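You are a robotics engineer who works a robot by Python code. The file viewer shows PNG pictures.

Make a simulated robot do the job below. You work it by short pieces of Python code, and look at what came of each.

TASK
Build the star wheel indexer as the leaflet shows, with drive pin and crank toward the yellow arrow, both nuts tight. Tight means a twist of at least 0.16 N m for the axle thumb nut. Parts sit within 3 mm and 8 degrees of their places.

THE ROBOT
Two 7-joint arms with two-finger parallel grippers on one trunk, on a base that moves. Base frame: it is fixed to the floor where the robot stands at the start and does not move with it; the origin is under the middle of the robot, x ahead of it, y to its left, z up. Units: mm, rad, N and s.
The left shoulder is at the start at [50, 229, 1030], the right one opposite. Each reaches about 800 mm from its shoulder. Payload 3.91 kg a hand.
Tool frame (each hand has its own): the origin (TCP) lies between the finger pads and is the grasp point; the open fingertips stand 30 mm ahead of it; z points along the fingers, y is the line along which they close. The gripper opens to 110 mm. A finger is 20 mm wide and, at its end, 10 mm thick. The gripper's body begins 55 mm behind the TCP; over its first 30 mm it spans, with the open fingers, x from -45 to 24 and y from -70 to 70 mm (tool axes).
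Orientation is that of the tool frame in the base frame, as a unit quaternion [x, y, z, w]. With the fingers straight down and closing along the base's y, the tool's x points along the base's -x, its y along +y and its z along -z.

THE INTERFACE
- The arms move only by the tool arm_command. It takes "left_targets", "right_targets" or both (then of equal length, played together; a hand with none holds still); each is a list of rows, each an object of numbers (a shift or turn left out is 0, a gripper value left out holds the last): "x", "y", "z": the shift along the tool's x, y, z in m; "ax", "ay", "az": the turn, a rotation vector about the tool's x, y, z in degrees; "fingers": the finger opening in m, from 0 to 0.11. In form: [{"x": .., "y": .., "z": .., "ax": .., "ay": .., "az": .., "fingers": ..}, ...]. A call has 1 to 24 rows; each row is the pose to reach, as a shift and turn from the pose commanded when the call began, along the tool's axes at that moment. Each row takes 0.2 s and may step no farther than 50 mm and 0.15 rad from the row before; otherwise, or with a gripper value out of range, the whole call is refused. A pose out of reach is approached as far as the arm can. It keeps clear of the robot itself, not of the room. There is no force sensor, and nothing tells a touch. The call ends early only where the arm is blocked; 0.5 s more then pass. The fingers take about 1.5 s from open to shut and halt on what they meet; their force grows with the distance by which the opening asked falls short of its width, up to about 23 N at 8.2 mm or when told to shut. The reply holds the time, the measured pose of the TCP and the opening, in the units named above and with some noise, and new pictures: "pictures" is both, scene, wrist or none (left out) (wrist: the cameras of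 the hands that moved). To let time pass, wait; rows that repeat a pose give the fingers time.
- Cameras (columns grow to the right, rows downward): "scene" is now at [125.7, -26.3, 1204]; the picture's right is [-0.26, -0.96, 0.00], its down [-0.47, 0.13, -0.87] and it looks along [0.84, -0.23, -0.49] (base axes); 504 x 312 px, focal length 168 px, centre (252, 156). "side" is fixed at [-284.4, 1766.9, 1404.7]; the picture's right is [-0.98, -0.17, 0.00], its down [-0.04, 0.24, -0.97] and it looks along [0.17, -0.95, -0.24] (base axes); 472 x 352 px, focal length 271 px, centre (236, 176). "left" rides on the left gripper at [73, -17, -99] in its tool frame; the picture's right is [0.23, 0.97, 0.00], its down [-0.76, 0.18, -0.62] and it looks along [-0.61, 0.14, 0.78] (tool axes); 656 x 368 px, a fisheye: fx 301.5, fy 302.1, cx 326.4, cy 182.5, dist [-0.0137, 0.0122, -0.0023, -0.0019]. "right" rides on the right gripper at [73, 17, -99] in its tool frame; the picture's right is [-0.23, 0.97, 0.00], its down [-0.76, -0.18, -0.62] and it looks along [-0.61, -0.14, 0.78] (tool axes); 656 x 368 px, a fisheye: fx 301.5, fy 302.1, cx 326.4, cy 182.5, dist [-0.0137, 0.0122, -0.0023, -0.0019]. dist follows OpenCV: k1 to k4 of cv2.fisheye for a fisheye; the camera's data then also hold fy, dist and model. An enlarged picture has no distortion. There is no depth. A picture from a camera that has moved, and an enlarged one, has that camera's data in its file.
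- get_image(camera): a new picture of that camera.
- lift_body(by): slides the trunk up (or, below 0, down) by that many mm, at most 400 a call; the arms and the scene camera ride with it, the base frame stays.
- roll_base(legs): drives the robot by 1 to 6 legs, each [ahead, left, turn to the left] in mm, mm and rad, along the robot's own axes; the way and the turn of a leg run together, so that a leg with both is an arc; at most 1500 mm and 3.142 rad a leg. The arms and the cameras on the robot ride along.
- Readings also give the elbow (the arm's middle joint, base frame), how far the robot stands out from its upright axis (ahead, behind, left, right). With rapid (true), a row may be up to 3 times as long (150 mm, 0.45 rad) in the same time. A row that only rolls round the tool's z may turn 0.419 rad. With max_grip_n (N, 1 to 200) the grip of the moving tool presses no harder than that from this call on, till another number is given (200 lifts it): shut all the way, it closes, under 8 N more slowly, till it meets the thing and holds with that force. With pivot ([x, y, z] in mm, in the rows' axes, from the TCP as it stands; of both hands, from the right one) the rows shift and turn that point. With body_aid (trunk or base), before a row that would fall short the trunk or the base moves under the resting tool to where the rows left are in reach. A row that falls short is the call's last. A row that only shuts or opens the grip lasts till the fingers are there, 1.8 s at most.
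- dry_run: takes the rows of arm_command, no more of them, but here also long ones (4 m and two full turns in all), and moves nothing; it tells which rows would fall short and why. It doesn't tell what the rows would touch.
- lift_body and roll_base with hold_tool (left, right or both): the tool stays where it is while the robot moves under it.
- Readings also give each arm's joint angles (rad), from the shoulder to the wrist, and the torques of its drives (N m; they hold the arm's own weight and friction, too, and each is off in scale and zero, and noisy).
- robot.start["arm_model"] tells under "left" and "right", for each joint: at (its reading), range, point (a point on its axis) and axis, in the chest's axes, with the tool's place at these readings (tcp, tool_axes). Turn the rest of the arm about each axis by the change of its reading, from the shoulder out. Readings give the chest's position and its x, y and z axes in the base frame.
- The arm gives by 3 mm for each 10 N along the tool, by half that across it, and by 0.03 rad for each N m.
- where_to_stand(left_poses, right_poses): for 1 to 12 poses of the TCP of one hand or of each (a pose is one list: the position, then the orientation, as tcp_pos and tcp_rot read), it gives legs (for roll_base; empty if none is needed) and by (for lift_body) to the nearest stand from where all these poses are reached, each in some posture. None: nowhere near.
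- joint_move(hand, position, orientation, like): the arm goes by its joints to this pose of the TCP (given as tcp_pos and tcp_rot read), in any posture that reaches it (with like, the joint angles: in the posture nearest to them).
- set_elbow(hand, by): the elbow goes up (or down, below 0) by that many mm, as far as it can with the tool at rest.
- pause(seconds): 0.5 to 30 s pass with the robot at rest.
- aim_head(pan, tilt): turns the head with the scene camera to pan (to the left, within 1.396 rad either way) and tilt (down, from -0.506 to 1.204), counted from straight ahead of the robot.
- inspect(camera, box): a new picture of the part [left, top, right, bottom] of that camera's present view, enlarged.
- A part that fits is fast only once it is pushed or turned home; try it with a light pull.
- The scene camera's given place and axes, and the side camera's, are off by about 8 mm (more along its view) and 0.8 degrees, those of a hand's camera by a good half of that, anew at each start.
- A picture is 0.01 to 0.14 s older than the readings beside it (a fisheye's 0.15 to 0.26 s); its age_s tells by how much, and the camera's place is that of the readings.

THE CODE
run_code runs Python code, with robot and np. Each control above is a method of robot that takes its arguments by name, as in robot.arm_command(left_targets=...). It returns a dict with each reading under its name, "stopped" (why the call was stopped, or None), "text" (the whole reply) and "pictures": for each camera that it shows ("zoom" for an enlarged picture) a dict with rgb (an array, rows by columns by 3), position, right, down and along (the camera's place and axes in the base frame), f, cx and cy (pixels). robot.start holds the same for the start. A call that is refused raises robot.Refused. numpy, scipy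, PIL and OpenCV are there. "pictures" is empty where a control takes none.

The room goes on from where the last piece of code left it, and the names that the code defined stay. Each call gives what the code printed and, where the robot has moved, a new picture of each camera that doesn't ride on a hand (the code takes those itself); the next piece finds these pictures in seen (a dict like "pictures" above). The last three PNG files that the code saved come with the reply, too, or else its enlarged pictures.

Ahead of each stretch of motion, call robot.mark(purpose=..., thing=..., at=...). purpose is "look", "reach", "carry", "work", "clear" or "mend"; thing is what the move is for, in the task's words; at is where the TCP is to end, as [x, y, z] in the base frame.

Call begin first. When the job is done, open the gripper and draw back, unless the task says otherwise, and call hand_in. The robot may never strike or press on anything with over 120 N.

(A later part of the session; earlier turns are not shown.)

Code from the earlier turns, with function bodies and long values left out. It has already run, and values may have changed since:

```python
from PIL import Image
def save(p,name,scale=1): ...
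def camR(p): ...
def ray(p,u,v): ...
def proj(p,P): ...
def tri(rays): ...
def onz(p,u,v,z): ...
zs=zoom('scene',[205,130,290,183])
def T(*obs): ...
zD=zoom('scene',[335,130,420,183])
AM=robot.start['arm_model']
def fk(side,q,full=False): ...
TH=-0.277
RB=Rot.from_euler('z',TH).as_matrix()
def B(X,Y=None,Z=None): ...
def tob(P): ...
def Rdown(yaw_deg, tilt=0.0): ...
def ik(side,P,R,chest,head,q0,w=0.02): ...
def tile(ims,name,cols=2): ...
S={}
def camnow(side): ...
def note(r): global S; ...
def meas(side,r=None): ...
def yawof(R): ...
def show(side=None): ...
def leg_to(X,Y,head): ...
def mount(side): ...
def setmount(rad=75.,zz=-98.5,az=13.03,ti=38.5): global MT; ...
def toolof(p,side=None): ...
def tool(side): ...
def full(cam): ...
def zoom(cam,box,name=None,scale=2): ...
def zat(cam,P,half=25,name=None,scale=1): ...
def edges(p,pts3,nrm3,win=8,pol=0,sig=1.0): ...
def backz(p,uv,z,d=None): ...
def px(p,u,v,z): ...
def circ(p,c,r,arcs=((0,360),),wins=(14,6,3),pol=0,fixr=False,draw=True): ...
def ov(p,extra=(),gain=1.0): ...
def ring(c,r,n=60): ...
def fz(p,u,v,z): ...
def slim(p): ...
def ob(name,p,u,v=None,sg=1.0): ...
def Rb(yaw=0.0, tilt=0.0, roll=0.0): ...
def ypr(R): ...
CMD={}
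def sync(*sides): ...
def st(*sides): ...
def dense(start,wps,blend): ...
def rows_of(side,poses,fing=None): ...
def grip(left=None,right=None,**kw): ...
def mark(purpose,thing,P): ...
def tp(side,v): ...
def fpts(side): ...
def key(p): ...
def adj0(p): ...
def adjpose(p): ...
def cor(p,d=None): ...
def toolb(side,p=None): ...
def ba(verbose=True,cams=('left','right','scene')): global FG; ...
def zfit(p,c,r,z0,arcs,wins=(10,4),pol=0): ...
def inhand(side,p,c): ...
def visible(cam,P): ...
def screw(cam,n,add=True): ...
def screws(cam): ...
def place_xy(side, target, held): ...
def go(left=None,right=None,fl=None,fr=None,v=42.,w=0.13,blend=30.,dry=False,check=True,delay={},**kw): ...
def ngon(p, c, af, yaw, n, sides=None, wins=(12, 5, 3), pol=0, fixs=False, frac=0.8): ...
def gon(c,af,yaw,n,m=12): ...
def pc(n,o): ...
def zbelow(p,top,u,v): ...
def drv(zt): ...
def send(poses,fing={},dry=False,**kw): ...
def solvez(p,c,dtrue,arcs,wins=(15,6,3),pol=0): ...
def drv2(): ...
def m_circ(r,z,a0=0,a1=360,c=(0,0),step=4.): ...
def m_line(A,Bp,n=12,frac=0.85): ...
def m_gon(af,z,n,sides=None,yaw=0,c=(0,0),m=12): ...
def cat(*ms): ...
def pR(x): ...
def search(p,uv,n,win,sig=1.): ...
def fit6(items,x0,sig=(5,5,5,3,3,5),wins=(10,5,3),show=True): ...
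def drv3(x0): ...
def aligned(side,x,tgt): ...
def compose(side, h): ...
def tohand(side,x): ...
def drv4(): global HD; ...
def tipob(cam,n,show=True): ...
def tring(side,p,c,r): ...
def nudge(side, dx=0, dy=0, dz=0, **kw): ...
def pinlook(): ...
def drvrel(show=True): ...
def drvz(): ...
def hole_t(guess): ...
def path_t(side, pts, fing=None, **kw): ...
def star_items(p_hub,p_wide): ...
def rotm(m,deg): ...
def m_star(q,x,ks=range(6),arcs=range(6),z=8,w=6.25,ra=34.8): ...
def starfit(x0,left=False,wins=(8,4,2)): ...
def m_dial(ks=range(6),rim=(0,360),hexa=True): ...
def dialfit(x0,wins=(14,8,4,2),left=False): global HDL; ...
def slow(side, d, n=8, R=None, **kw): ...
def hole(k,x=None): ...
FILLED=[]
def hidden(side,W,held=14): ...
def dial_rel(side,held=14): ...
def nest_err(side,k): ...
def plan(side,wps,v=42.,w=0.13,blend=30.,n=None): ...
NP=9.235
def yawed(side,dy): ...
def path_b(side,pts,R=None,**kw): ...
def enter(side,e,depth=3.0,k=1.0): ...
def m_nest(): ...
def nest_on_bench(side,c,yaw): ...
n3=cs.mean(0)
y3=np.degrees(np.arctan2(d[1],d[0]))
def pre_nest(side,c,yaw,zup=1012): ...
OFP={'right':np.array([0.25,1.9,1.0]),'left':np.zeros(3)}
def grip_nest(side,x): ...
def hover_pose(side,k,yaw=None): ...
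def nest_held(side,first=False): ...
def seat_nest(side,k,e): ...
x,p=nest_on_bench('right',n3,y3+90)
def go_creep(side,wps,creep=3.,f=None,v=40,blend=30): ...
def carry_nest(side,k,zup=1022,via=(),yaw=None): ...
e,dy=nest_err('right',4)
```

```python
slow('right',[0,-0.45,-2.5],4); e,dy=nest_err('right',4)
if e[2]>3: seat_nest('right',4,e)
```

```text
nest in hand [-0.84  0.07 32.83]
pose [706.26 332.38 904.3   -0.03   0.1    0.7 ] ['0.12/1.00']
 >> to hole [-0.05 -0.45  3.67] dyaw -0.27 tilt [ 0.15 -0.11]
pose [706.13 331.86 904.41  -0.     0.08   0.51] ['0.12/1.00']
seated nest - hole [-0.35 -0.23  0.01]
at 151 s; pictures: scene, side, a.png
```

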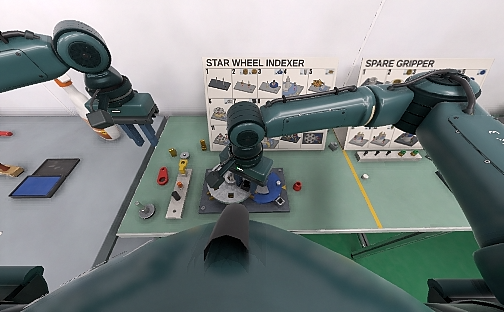

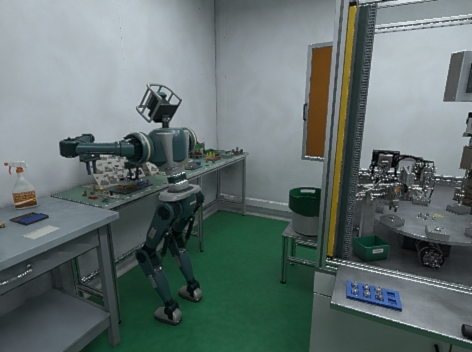

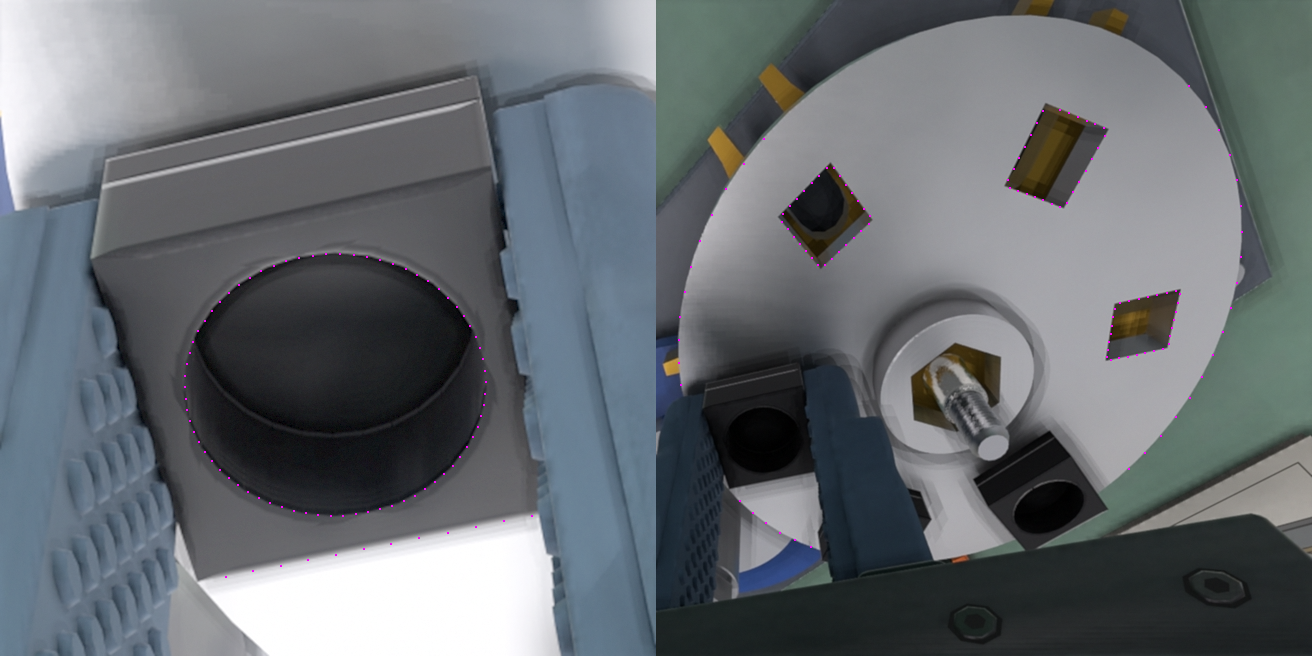

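```python
s0=dict(robot.start['pictures']['scene']); s0['cam']='scene'
print('leg foot',px(s0,322,291,0),px(s0,153,290,0))
for n,(u,v,z) in dict(nest4=(506,266,871.8),nest5=(386,138,871.8),wash2=(760,346,857),spring=(320,340,872),blue=(1020,460,872),body=(525,420,905),blockFL=(765,275,860),blockBL=(635,187,860),blockFR=(1052,275,860),keyend=(655,248,863),leaf2R=(322,318,850),wall=(600,57,850)).items(): print(n,px(zD,u/3,v/3,z))
for n,(u,v,z) in dict(nut2=(950,102,867.5),wash1=(940,58,857),jaw=(965,198,878),leaf1R=(830,293,850),leaf2L=(1092,302,850),wall=(950,35,850),leaf2baseBL=(1048,50,853)).items(): print(n,px(zs,u/3,v/3,z))
W1=zoom('side',[90,170,240,340],'a.png',2); print(S['stands out'],tob(S['chest position']))
q=cor(W1)
print(proj(q,[[347,400,450],[500,400,450],[570,400,450],[600,400,450],[600,400,790]])*2)
```

```text
leg foot [ 626.48 -434.17    0.  ] [620.66 591.6    0.  ]
nest4 [ 857.38 -529.6   871.8 ]
nest5 [ 946.63 -545.24  871.8 ]
wash2 [ 840.4  -592.65  857.  ]
spring [ 810.54 -455.04  872.  ]
blue [ 750.32 -590.61  872.  ]
body [ 705.15 -435.5   905.  ]
blockFL [ 878.95 -617.92  860.  ]
blockBL [ 939.63 -618.87  860.  ]
blockFR [ 881.14 -699.35  860.  ]
keyend [ 889.61 -592.84  863.  ]
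leaf2R [ 868.9  -492.47  850.  ]
wall [1073.06 -692.18  850.  ]
nut2 [969.83 -32.54 867.5 ]
wash1 [1033.38  -31.31  857.  ]
jaw [874.46 -33.77 878.  ]
leaf1R [871.63   3.   850.  ]
leaf2L [867.83 -69.6  850.  ]
wall [1072.74  -35.82  850.  ]
leaf2baseBL [1052.04  -67.6   853.  ]
[459.0, 295.0, 550.0, 351.0] [ 347.31  292.64 1181.  ]
[[474.4  368.81]
 [400.33 346.64]
 [368.17 337.01]
 [354.69 332.98]
 [335.69 140.41]]
at 151 s; pictures: a.png
```

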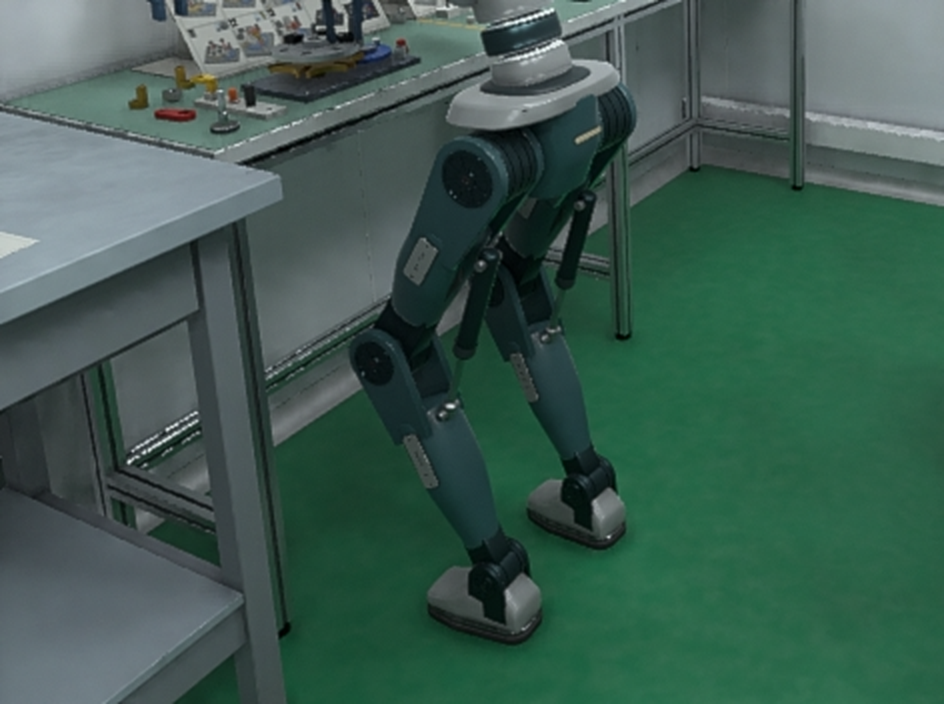

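```python
st('left','right')
print(S.keys())
```

```text
left [ 761.05  542.71 1030.7 ] [-0.13 -0.01  0.2 ] cmd-act [-1.05  2.29 -0.7 ] w 25.7 q [1.721, 1.047, -1.618, 1.997, 1.672, -1.618, 0.963] tq [9.55, 0.23, 5.52, -1.34, 0.05, -0.07, 0.14]
right [681.24 289.9  944.03] [-29.29   0.04   0.34] cmd-act [0.54 0.94 2.2 ] w 32.7 q [1.527, 0.286, -1.684, 1.983, 1.478, -1.468, 2.199] tq [11.16, -0.17, 7.36, 0.2, -0.01, -0.13, -0.12]
save (p, name, scale=1)
zoom (cam, box, name=None, scale=2)
camR (p)
ray (p, u, v)
proj (p, P)
tri (rays)
onz (p, u, v, z)
T (*obs)
tob (P)
fk (side, q, full=False)
B (X, Y=None, Z=None)
Rdown (yaw_deg, tilt=0.0)
ik (side, P, R, chest, head, q0, w=0.02)
tile (ims, name, cols=2)
camnow (side)
note (r)
meas (side, r=None)
yawof (R)
show (side=None)
leg_to (X, Y, head)
mount (side)
setmount (rad=75.0, zz=-98.5, az=13.03, ti=38.5)
toolof (p, side=None)
tool (side)
cor (p, d=None)
toolb (side, p=None)
full (cam)
zat (cam, P, half=25, name=None, scale=1)
edges (p, pts3, nrm3, win=8, pol=0, sig=1.0)
backz (p, uv, z, d=None)
px (p, u, v, z)
circ (p, c, r, arcs=((0, 360),), wins=(14, 6, 3), pol=0, fixr=False, draw=True)
pc (n, o)
ov (p, extra=(), gain=1.0)
ring (c, r, n=60)
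fz (p, u, v, z)
slim (p)
ob (name, p, u, v=None, sg=1.0)
ba (verbose=True, cams=('left', 'right', 'scene'))
Rb (yaw=0.0, tilt=0.0, roll=0.0)
ypr (R)
sync (*sides)
st (*sides)
dense (start, wps, blend)
plan (side, wps, v=42.0, w=0.13, blend=30.0, n=None)
rows_of (side, poses, fing=None)
send (poses, fing={}, dry=False, **kw)
grip (left=None, right=None, **kw)
mark (purpose, thing, P)
tp (side, v)
fpts (side)
key (p)
adj0 (p)
adjpose (p)
zfit (p, c, r, z0, arcs, wins=(10, 4), pol=0)
inhand (side, p, c)
visible (cam, P)
screw (cam, n, add=True)
screws (cam)
place_xy (side, target, held)
ngon (p, c, af, yaw, n, sides=None, wins=(12, 5, 3), pol=0, fixs=False, frac=0.8)
gon (c, af, yaw, n, m=12)
zbelow (p, top, u, v)
drv (zt)
solvez (p, c, dtrue, arcs, wins=(15, 6, 3), pol=0)
drv2 ()
m_circ (r, z, a0=0, a1=360, c=(0, 0), step=4.0)
m_line (A, Bp, n=12, frac=0.85)
m_gon (af, z, n, sides=None, yaw=0, c=(0, 0), m=12)
cat (*ms)
pR (x)
search (p, uv, n, win, sig=1.0)
fit6 (items, x0, sig=(5, 5, 5, 3, 3, 5), wins=(10, 5, 3), show=True)
drv3 (x0)
aligned (side, x, tgt)
compose (side, h)
tohand (side, x)
drv4 ()
tipob (cam, n, show=True)
tring (side, p, c, r)
nudge (side, dx=0, dy=0, dz=0, **kw)
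pinlook ()
drvrel (show=True)
drvz ()
hole_t (guess)
path_t (side, pts, fing=None, **kw)
star_items (p_hub, p_wide)
rotm (m, deg)
m_star (q, x, ks=range(0, 6), arcs=range(0, 6), z=8, w=6.25, ra=34.8)
starfit (x0, left=False, wins=(8, 4, 2))
m_dial (ks=range(0, 6), rim=(0, 360), hexa=True)
dialfit (x0, wins=(14, 8, 4, 2), left=False)
slow (side, d, n=8, R=None, **kw)
m_nest ()
nest_on_bench (side, c, yaw)
nest_held (side, first=False)
hole (k, x=None)
hidden (side, W, held=14)
dial_rel (side, held=14)
nest_err (side, k)
grip_nest (side, x)
yawed (side, dy)
path_b (side, pts, R=None, **kw)
enter (side, e, depth=3.0, k=1.0)
pre_nest (side, c, yaw, zup=1012)
hover_pose (side, k, yaw=None)
carry_nest (side, k, zup=1022, via=(), yaw=None)
seat_nest (side, k, e)
go_creep (side, wps, creep=3.0, f=None, v=40, blend=30)
dict_keys(['stopped', 'text', 'clock', 'left_tcp_pos', 'left_tcp_rot', 'left_width', 'left_joint angles', 'left_joint torques', 'left_elbow', 'right_tcp_pos', 'right_tcp_rot', 'right_width', 'right_joint angles', 'right_joint torques', 'right_elbow', "right joints allow a turn about the tool's z of", 'trunk travel left (down, up)', 'robot x, y, heading', 'stands out', 'chest position', 'chest axes', 'head pan, tilt', 'pictures'])
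at 151 s; pictures: none, as the robot has not moved
```

```python
p=full('scene'); save(p,'a.png',3)
p2=full('side'); z=zoom('side',[100,100,300,250],'b.png',2)
p3=full('left'); p4=full('right'); tile([p3,p4],'c.png',1)
print(S['text'])
```

```text
clock: 151.1
left_tcp_pos: [880.8, 314.0, 1030.6]
left_tcp_rot: [0.139, 0.99, 0.002, -0.001]
left_width: 25.7
left_joint angles: [1.721, 1.047, -1.618, 1.997, 1.672, -1.618, 0.963]
left_joint torques: [9.55, 0.23, 5.52, -1.34, 0.05, -0.07, 0.14]
left_elbow: [767.9, 591.7, 1206.3]
right_tcp_pos: [734.3, 92.3, 944.0]
right_tcp_rot: [0.384, 0.923, 0.003, 0.001]
right_width: 32.7
right_joint angles: [1.527, 0.286, -1.684, 1.983, 1.478, -1.468, 2.199]
right_joint torques: [11.16, -0.17, 7.36, 0.2, -0.01, -0.13, -0.12]
right_elbow: [667.7, -199.6, 1163.8]
right joints allow a turn about the tool's z of: [0.873, -5.061]
trunk travel left (down, up): [-400.0, 103.0]
robot x, y, heading: [413.0, 187.5, -0.295]
stands out: [459.0, 295.0, 550.0, 351.0]
chest position: [414.1, 186.5, 1181.0]
chest axes: [[0.9578, -0.2876, 0.0], [0.2876, 0.9578, 0.0], [0.0, 0.0, 1.0]]
head pan, tilt: [-0.002, 0.901]
at 151 s; pictures: a.png, b.png, c.png
```

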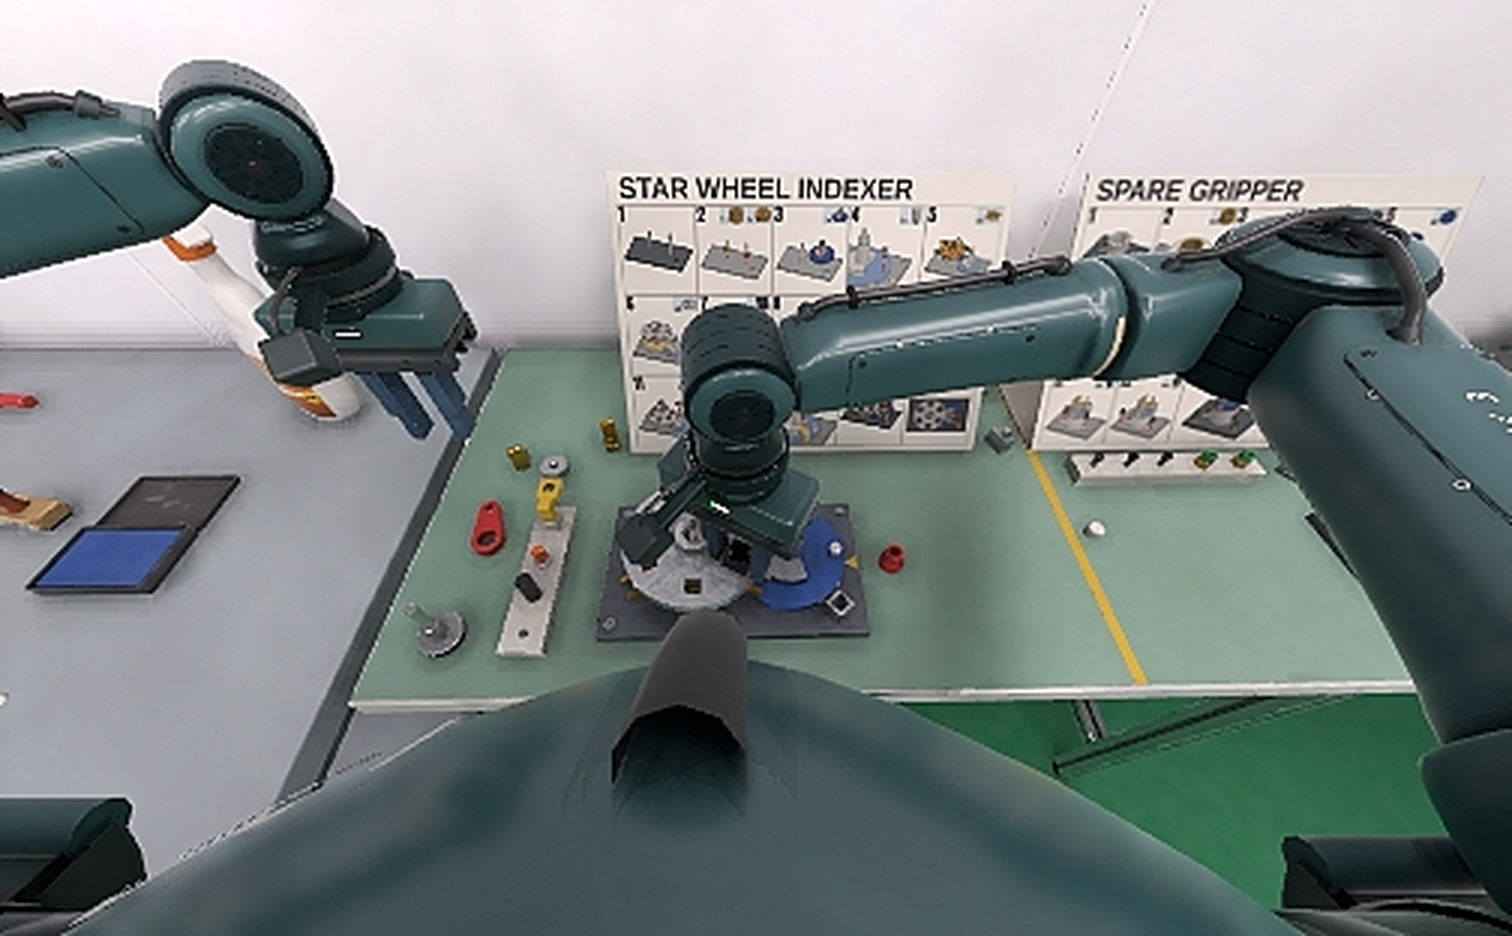

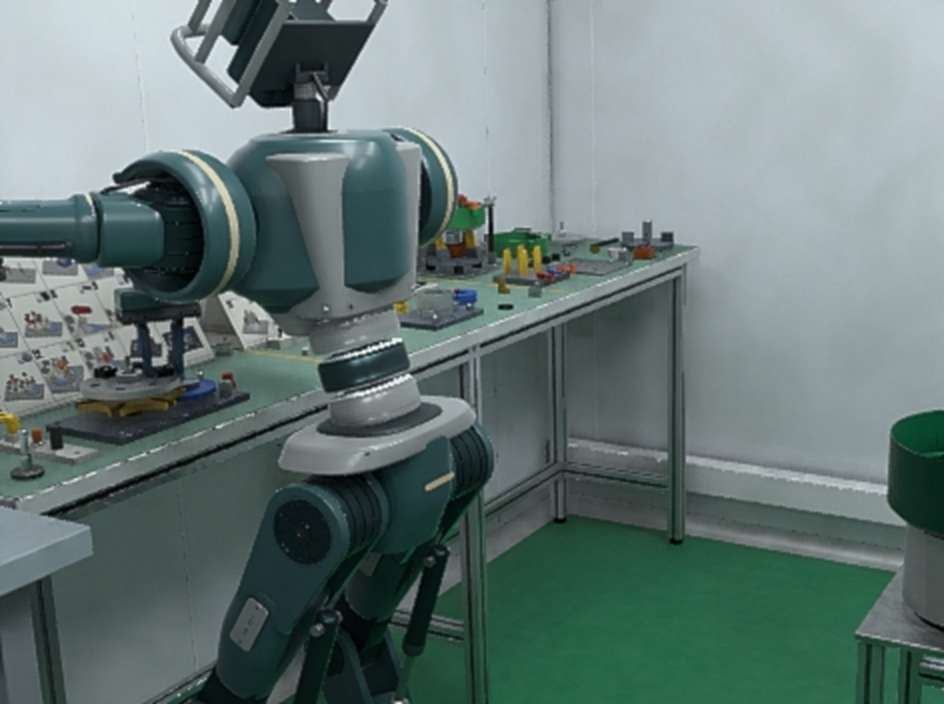

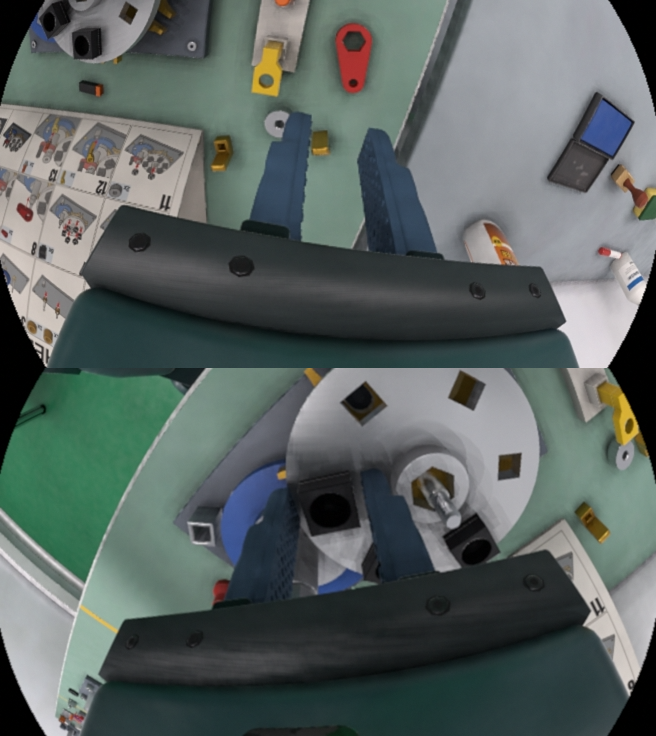

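```python
P=CMD['right'][0]
mark('clear','nest',[700,130,1035])
go(right=[([P[0],P[1],1030],None),([700,130,1035],Rb(0))],blend=25)
st('right')
leg=leg_to(315,-33,-0.277); print(leg)
robot.mark(purpose='reach',thing='nest',at=[float(x) for x in B(857,-530,915)])
r=note(robot.roll_base(legs=[leg])); sync(); print(r['robot x, y, heading'],tob(r['chest position']),r['stands out'])
st('left','right')
p=full('scene'); save(p,'a.png',3)
```

```text
right [ 698.77  128.77 1033.39] [ 0.02  0.05 -0.03] cmd-act [1.23 1.23 1.61] w 32.7 q [1.639, 0.843, -1.496, 2.192, 1.679, -1.646, 1.34] tq [9.39, -0.19, 6.88, -0.77, -0.05, -0.08, -0.08]
[-28.04315408453516, -326.56617282094146, 0.01799999999999996]
[294.3, -108.4, -0.281] [ 315.95  -28.17 1182.7 ] [458.0, 295.0, 549.0, 509.0]
left [ 727.22  225.78 1031.6 ] [0.47 0.05 0.17] cmd-act [0. 0. 0.] w 25.7 q [1.712, 1.047, -1.613, 1.997, 1.669, -1.618, 0.963] tq [9.09, 0.41, 5.48, -1.12, 0.0, -0.02, 0.16]
right [ 669.18 -188.16 1034.02] [0.57 0.1  0.06] cmd-act [0. 0. 0.] w 32.7 q [1.637, 0.843, -1.496, 2.192, 1.679, -1.646, 1.34] tq [9.62, 0.4, 6.66, -0.52, -0.06, -0.09, -0.12]
at 157 s; pictures: scene, side, a.png
```

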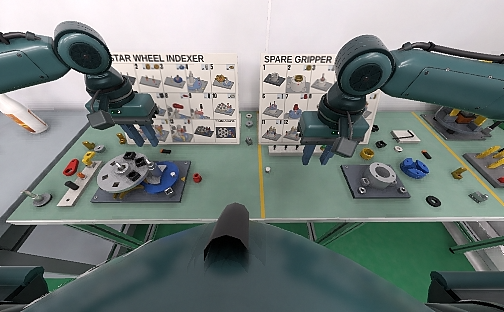

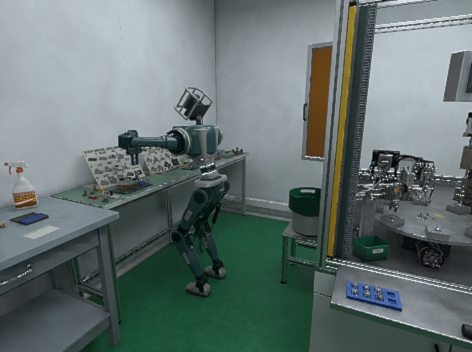

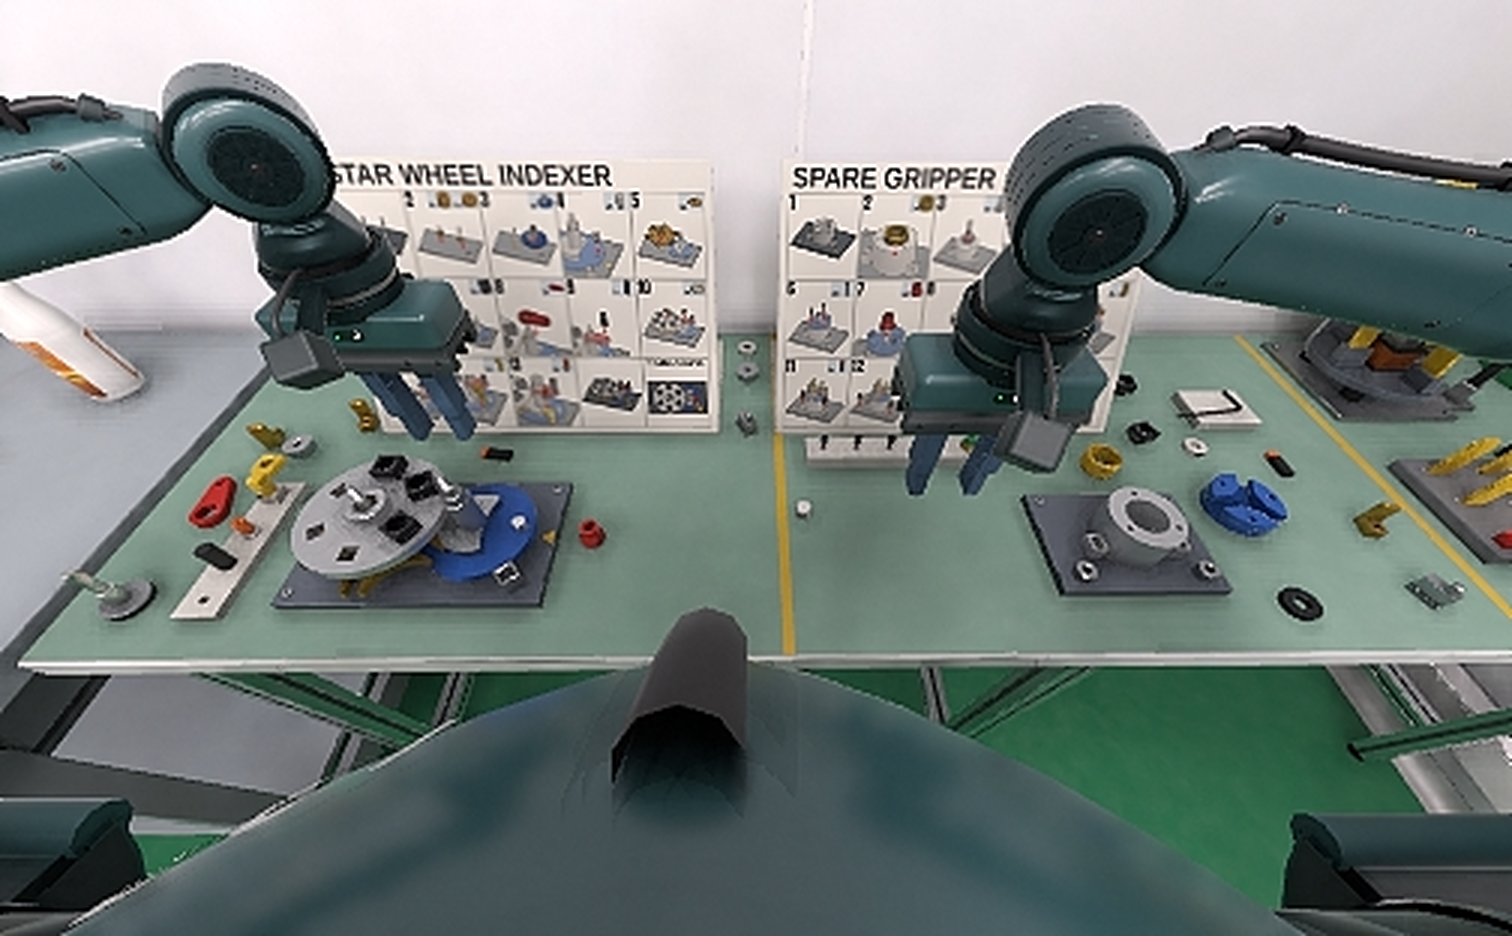

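```python
G={}
G['gap']=zoom('scene',[207,100,291,152],'a.png',2)
G['r1']=zoom('scene',[360,108,444,160],'b.png',2)
G['r2']=zoom('scene',[400,140,504,210],'c.png',2)
print(G['gap']['rgb'].shape)
```

```text
(312, 504, 3)
at 157 s; pictures: a.png, b.png, c.png
```

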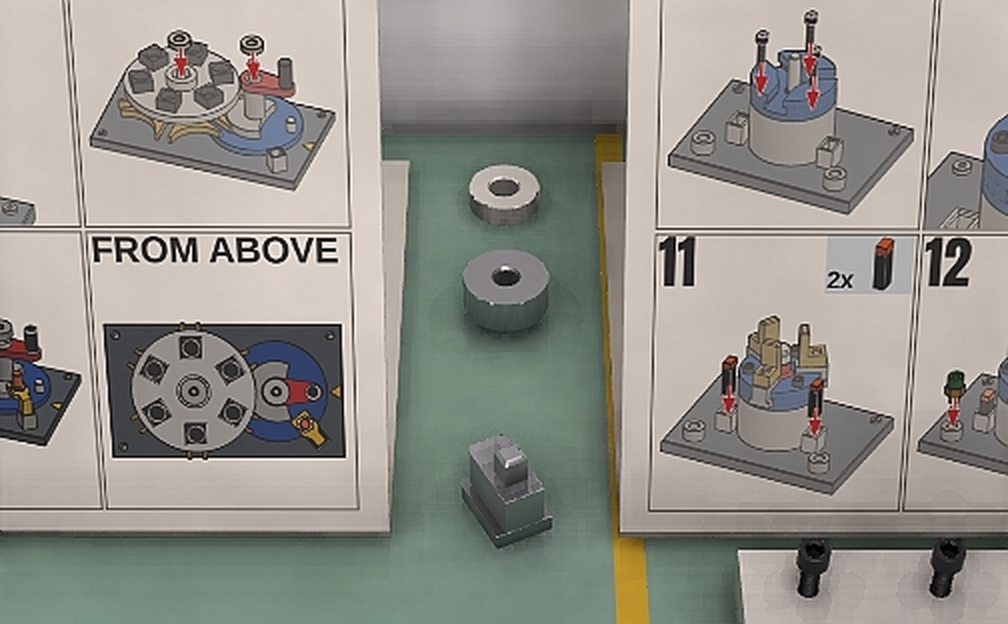

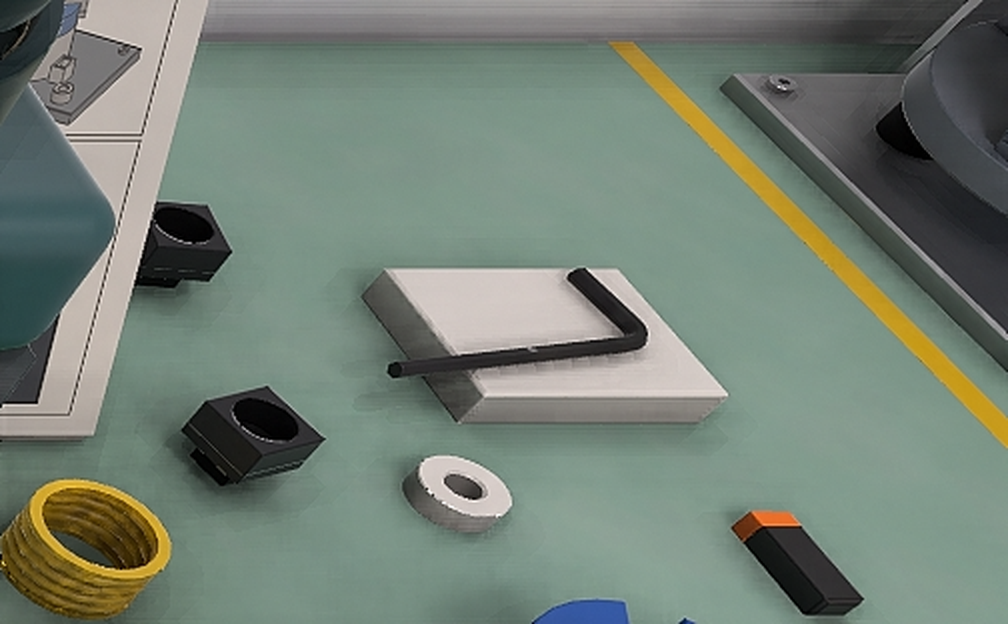

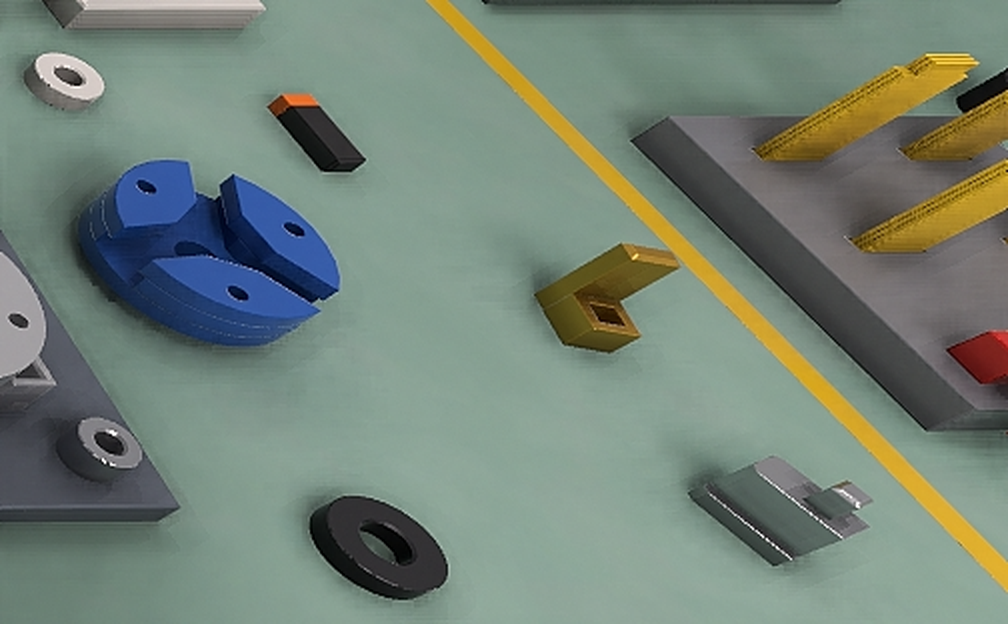

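```python
def P2(p,u,v,z,s=2): return px(p,u/s,v/s,z)
g=G['gap']
for n,u,v,z in [('wash c',505,187,857.5),('wash l',470,187,857.5),('wash r',540,187,857.5),('whole l',490,187,857.5),('whole r',520,187,857.5),('nut c',507,275,867.5),('nut l',463,278,867.5),('nut r',549,278,867.5),('nh l',492,275,867.5),('nh r',521,275,867.5),('lf1 foot',391,533,850.5),('lf2 foot',620,533,850.5),('base1',409,161,853),('base2',603,162,853),('wall',500,134,850.5),('jaw l',462,490,850.5),('jaw f',497,547,850.5),('jaw r',552,528,850.5)]:
    print(n,P2(g,u,v,z))
g=G['r1']
for n,u,v,z in [('key end',395,370,863),('key bend',643,342,863),('key short',577,273,863),('blk',387,269,860.5),('blk',620,269,860.5),('blk',728,395,860.5),('blk',484,395,860.5),('blk b',462,422,850.5),('nest4',265,420,872),('nest5',183,224,872),('w2',464,486,857.5),('lf2',95,437,850.5)]:
    print(n,P2(g,u,v,z))
s=full('side'); 
def sray(u,v,z):
    o,d=ray(s,u,v); P=o+d*(z-o[2])/d[2]; return tob(P)
for n,u,v in [('feeder leg',283,283),('feeder leg2',291,268),('foot',197,295),('foot2',213,277),('cell',320,330)]: print(n,sray(u,v,0))
zoom('side',[140,130,330,310],'a.png',2)
```

```text
wash c [1033.16  -31.76  857.5 ]
wash l [1033.05  -18.86  857.5 ]
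wash r [1033.27  -44.67  857.5 ]
whole l [1033.11  -26.23  857.5 ]
whole r [1033.21  -37.29  857.5 ]
nut c [971.9  -32.89 867.5 ]
nut l [970.21 -17.71 867.5 ]
nut r [970.43 -47.4  867.5 ]
nh l [971.86 -27.7  867.5 ]
nh r [971.93 -37.73 867.5 ]
lf1 foot [866.33   3.58 850.5 ]
lf2 foot [866.69 -69.61 850.5 ]
base1 [1054.23    4.56  853.  ]
base2 [1054.27  -68.57  853.  ]
wall [1074.54  -29.54  850.5 ]
jaw l [885.43 -18.71 850.5 ]
jaw f [860.46 -30.32 850.5 ]
jaw r [868.76 -47.87 850.5 ]
key end [ 887.16 -592.08  863.  ]
key bend [ 900.5  -681.46  863.  ]
key short [ 933.55 -679.12  863.  ]
blk [ 937.85 -618.1   860.5 ]
blk [ 938.38 -698.67  860.5 ]
blk [ 878.92 -697.9   860.5 ]
blk [ 878.5  -618.09  860.5 ]
blk b [ 875.96 -616.49  850.5 ]
nest4 [ 856.25 -528.77  872.  ]
nest5 [ 947.16 -545.6   872.  ]
w2 [ 842.01 -593.37  857.5 ]
lf2 [ 868.74 -492.94  850.5 ]
feeder leg [-249.39 -311.55    0.  ]
feeder leg2 [-252.5  -554.09    0.  ]
foot [307.01 123.87   0.  ]
foot2 [ 313.4  -129.29    0.  ]
cell [-606.42   59.26    0.  ]
at 157 s; pictures: a.png
```

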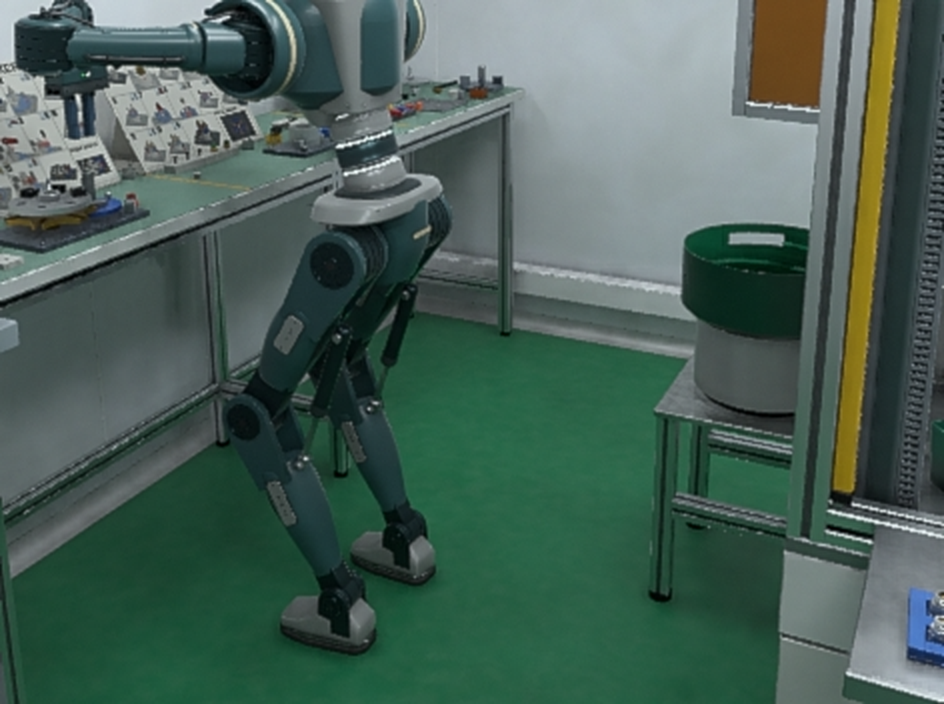

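```python
g=G['r1']
c4=[P2(g,u,v,872) for u,v in [(205,403),(269,387),(324,438),(260,457)]]
print(np.round(c4,1))
c5=[P2(g,u,v,872) for u,v in [(157,203),(208,204),(231,252)]]
print(np.round(c5,1))
g['ov']=[]
x4=fit6([(g,cat(m_circ(NP,13.8,step=8),m_gon(24,13.8,4)))],[856,-529,858,0,0,20],sig=(5,5,1,1e-3,1e-3,15),wins=(10,6,4,3))
x5=fit6([(g,cat(m_circ(NP,13.8,step=8),m_gon(24,13.8,4,(0,2,3))))],[947,-545.6,858,0,0,0],sig=(5,5,1,1e-3,1e-3,15),wins=(10,6,4,3))
im=ov(g,[],1.8)[80:260,40:200]; Image.fromarray(im).resize((800,900),Image.LANCZOS).save('a.png')
print(AM['right']['point'][0],AM['right']['range'],AM['left']['range'])
# look at the hands from the side, for their size
zoom('scene',[290,50,390,170],'b.png',2)
```

```text
[[ 863.4 -513.4  872. ]
 [ 870.5 -537.1  872. ]
 [ 848.7 -543.4  872. ]
 [ 840.7 -519.6  872. ]]
[[ 957.8 -541.6  872. ]
 [ 957.5 -559.   872. ]
 [ 933.3 -555.3  872. ]]
pose [ 856.9  -529.68  857.91    0.      0.     14.61] ['0.41/0.94']
pose [ 947.6  -545.7   858.01    0.      0.     -7.73] ['0.41/0.88']
[50.0, -164.6, 0.0] [[-1.15192, 2.96706], [-0.40143, 2.56563], [-2.56563, 2.56563], [0.03491, 2.51327], [-2.86234, 2.86234], [-2.00713, 2.00713], [-3.00197, 3.00197]] [[-1.15192, 2.96706], [-0.40143, 2.56563], [-2.56563, 2.56563], [0.03491, 2.51327], [-2.86234, 2.86234], [-2.00713, 2.00713], [-3.00197, 3.00197]]
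at 157 s; pictures: a.png, b.png
```

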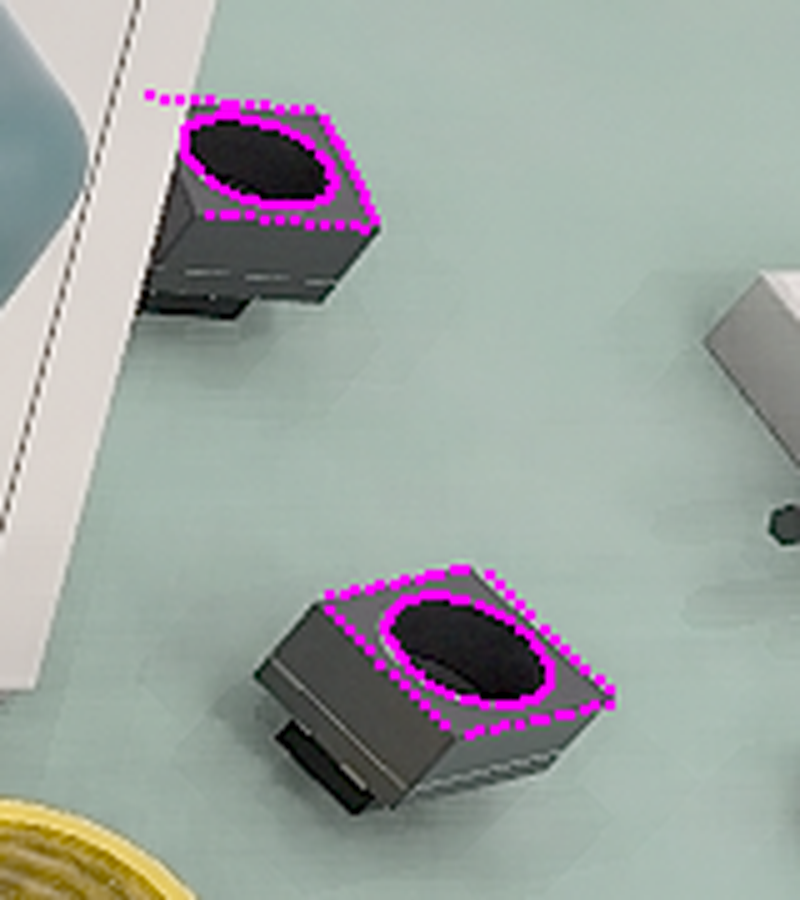

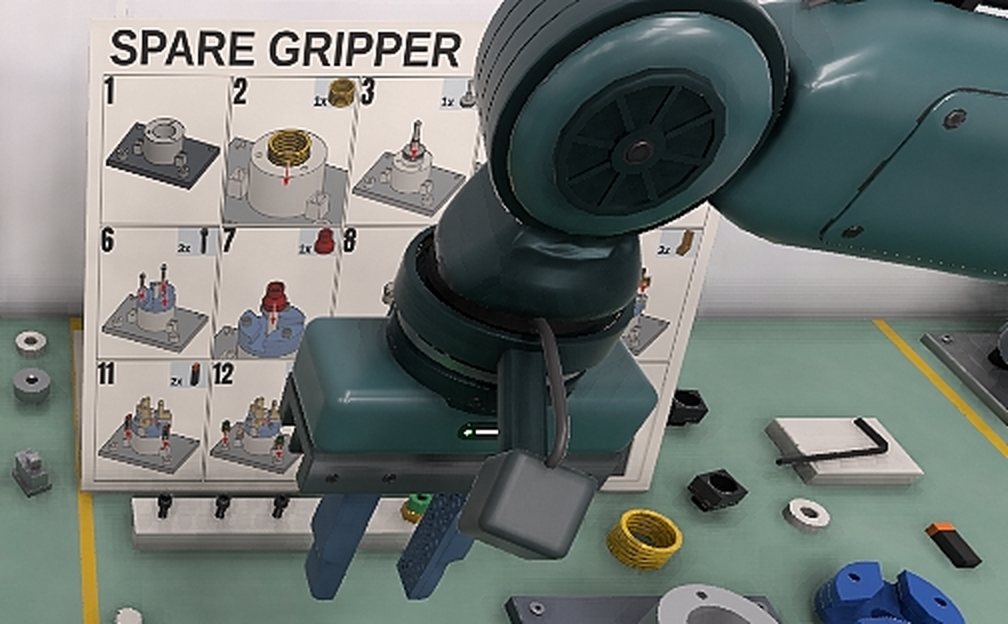

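```python
def handpts(side,w=32):
    pts=[]; g=lambda a,b,n: np.linspace(a,b,n)
    for z in g(-55,30,8):
        t=np.interp(z,[-55,0,30],[19,13,10])
        for x in(-11,11):
            for y in (w/2,w/2+t): pts+=[(x,y,z),(x,-y,z)]
    for z in (-55,-70,-85,-100):
        for x in g(-45,30,6):
            for y in g(-72,72,13):
                if z==-55 or x in(-45,30) or abs(y)==72: pts.append((x if z<-70 or x<24 else 24,y,z))
    for z in g(-100,-190,7):
        for a in np.arange(0,6.28,0.3): pts.append((47*np.cos(a),47*np.sin(a),z))
    U=np.array([(np.cos(a)*np.cos(b),np.sin(a)*np.cos(b),np.sin(b)) for a in np.arange(0,6.28,.4) for b in g(-1.5,1.5,9)])
    t,M=MT[side]; cam=t-12*M[:,2]+28*U
    return np.r_[np.array(pts),[0,0,-190]+56*U,cam]
LFT=(1010,1115)
def lfdist(W):
    a=np.array([866.5,850.5]); b=np.array(LFT,float); d=(b-a)/np.linalg.norm(b-a); n=np.array([d[1],-d[0]]); out=[]
    q=W[:,[0,2]]-a; s=q@d; t=q@n
    for y0,y1 in((3.6,426),(-493,-69.6)):
        dy=np.maximum(y0-W[:,1],W[:,1]-y1); ds=np.maximum(-s,s-np.linalg.norm(b-a)); dt=np.maximum(-t,t-6)
        out.append(np.sqrt(np.maximum(dy,0)**2+np.maximum(ds,0)**2+np.maximum(dt,0)**2))
    return np.minimum(*out)
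def clear(side,P,R,w=32):
    H=handpts(side,w); W=np.array(P)+H@R.T; d=lfdist(W); i=d.argmin()
    return dict(leaf=round(d[i],1),at=np.round(H[i]).tolist(),wall=round(1074-W[:,0].max(),1),low=round(W[H[:,2]<-50][:,2].min(),1))
def tcp_for(tip,R): return np.array(tip,float)-R@[0,0,30]
R4=Rb(14.6); P4=tcp_for([856.9,-529.7,861.5],R4); print(clear('left',P4,R4))
for t in (0,10,15,20):
    R5=Rb(82.3,t); P5=tcp_for([947.6,-545.7,862.5],R5); print(t,P5,clear('right',P5,R5))
R5=Rb(82.3,15); P5=tcp_for([947.6,-545.7,862.5],R5)
def ikb(side,P,R,stand,z=1181,q0=None):
    q0=np.array([1.5,0.7,-1.65,1.5,1.5,-1.45,1.0]) if q0 is None else q0
    q,e,m,el=ik(side,B(P),RB@R,B(stand[0],stand[1],z),TH+np.radians(stand[2]),q0); return np.round(q,2),round(e,1),round(m,2),np.round(tob(el))
for stand in [(316,-540,0),(340,-540,12),(345,-560,15),(350,-540,18)]:
    print(stand); print('  L',*ikb('left',P4,R4,stand)); print('  R',*ikb('right',P5,R5,stand))
```

```text
{'leaf': np.float64(13.4), 'at': [-11.0, 26.0, 30.0], 'wall': np.float64(155.4), 'low': np.float64(946.5)}
0 [ 947.6 -545.7  892.5] {'leaf': np.float64(3.4), 'at': [-45.0, 36.0, -55.0], 'wall': np.float64(49.0), 'low': np.float64(947.5)}
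10 [ 946.9  -550.86  892.04] {'leaf': np.float64(19.5), 'at': [-45.0, 36.0, -55.0], 'wall': np.float64(51.1), 'low': np.float64(942.0)}
15 [ 946.56 -553.39  891.48] {'leaf': np.float64(27.8), 'at': [-45.0, 36.0, -55.0], 'wall': np.float64(52.2), 'low': np.float64(938.4)}
20 [ 946.23 -555.87  890.69] {'leaf': np.float64(36.1), 'at': [-45.0, 36.0, -55.0], 'wall': np.float64(53.3), 'low': np.float64(934.2)}
(316, -540, 0)
  L [ 1.39  0.11 -1.61  1.06  1.45 -1.43  1.22] 0.0 0.51 [ 671. -297. 1125.]
  R [ 1.34 -0.11 -1.29  0.37  1.42 -1.32 -1.02] 0.0 0.3 [ 665. -717. 1115.]
(340, -540, 12)
  L [ 1.37 -0.18 -1.59  0.86  1.41 -1.45  1.1 ] 0.0 0.22 [ 646. -319. 1120.]
  R [ 1.27  0.47 -1.39  1.13  1.46 -1.28 -0.6 ] 0.0 0.72 [ 730. -816. 1101.]
(345, -560, 15)
  L [ 1.37 -0.19 -1.59  0.87  1.41 -1.45  1.07] 0.0 0.21 [ 639. -327. 1120.]
  R [ 1.27  0.52 -1.39  1.2   1.45 -1.27 -0.53] 0.0 0.73 [ 746. -830. 1101.]
(350, -540, 18)
  L [ 1.35 -0.34 -1.57  0.74  1.38 -1.46  1.02] 0.0 0.06 [ 629. -336. 1118.]
  R [ 1.24  0.67 -1.38  1.34  1.45 -1.26 -0.5 ] 0.0 0.74 [ 754. -836. 1102.]
at 157 s; pictures: none, as the robot has not moved
```

```python
def legs_to(*stands):
    global S
    S0=S; out=[]; x=dict(S)
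    try:
        for X,Y,h in stands:
            S=x; out.append(leg_to(X,Y,TH+np.radians(h))); b=B(X,Y,0); x=dict(x); x['robot x, y, heading']=[b[0],b[1],TH+np.radians(h)]
    finally: S=S0
    return out
L=legs_to((312,-420,0),(338,-535,9)); print(L)
robot.mark(purpose='reach',thing='nest',at=[float(x) for x in B(857,-530,915)])
r=note(robot.roll_base(legs=L)); sync(); print(r['robot x, y, heading'],tob(r['chest position']),r['stands out'])
st('left','right')
p=full('scene'); save(p,'a.png',3)
G['r3']=zat('scene',[960,-540,860],70,'b.png',2)
```

```text
[[0.06681102164450296, -396.2156983273606, 0.0040000000000000036], [16.914438766142656, -116.8054786555844, 0.15707963267948966]]
STOPPED stopped in leg 2: the robot was blocked (the scanner: something stands in the base's way); the commanded pose is now the measured one
[182.2, -519.6, -0.237] [ 320.82 -452.31 1182.6 ] [459.0, 295.0, 550.0, 508.0]
left [ 720.49 -180.6  1031.45] [ 2.87 -0.02  0.16] cmd-act [0. 0. 0.] w 25.7 q [1.712, 1.047, -1.613, 1.997, 1.669, -1.618, 0.963] tq [9.25, 0.56, 5.75, -1.15, 0.05, -0.03, 0.17]
right [ 679.49 -597.54 1033.75] [ 2.86  0.08 -0.05] cmd-act [0. 0. 0.] w 32.7 q [1.639, 0.843, -1.496, 2.19, 1.679, -1.646, 1.342] tq [10.02, 0.22, 6.76, -0.48, -0.03, -0.11, -0.13]
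at 163 s; pictures: scene, side, a.png, b.png
```

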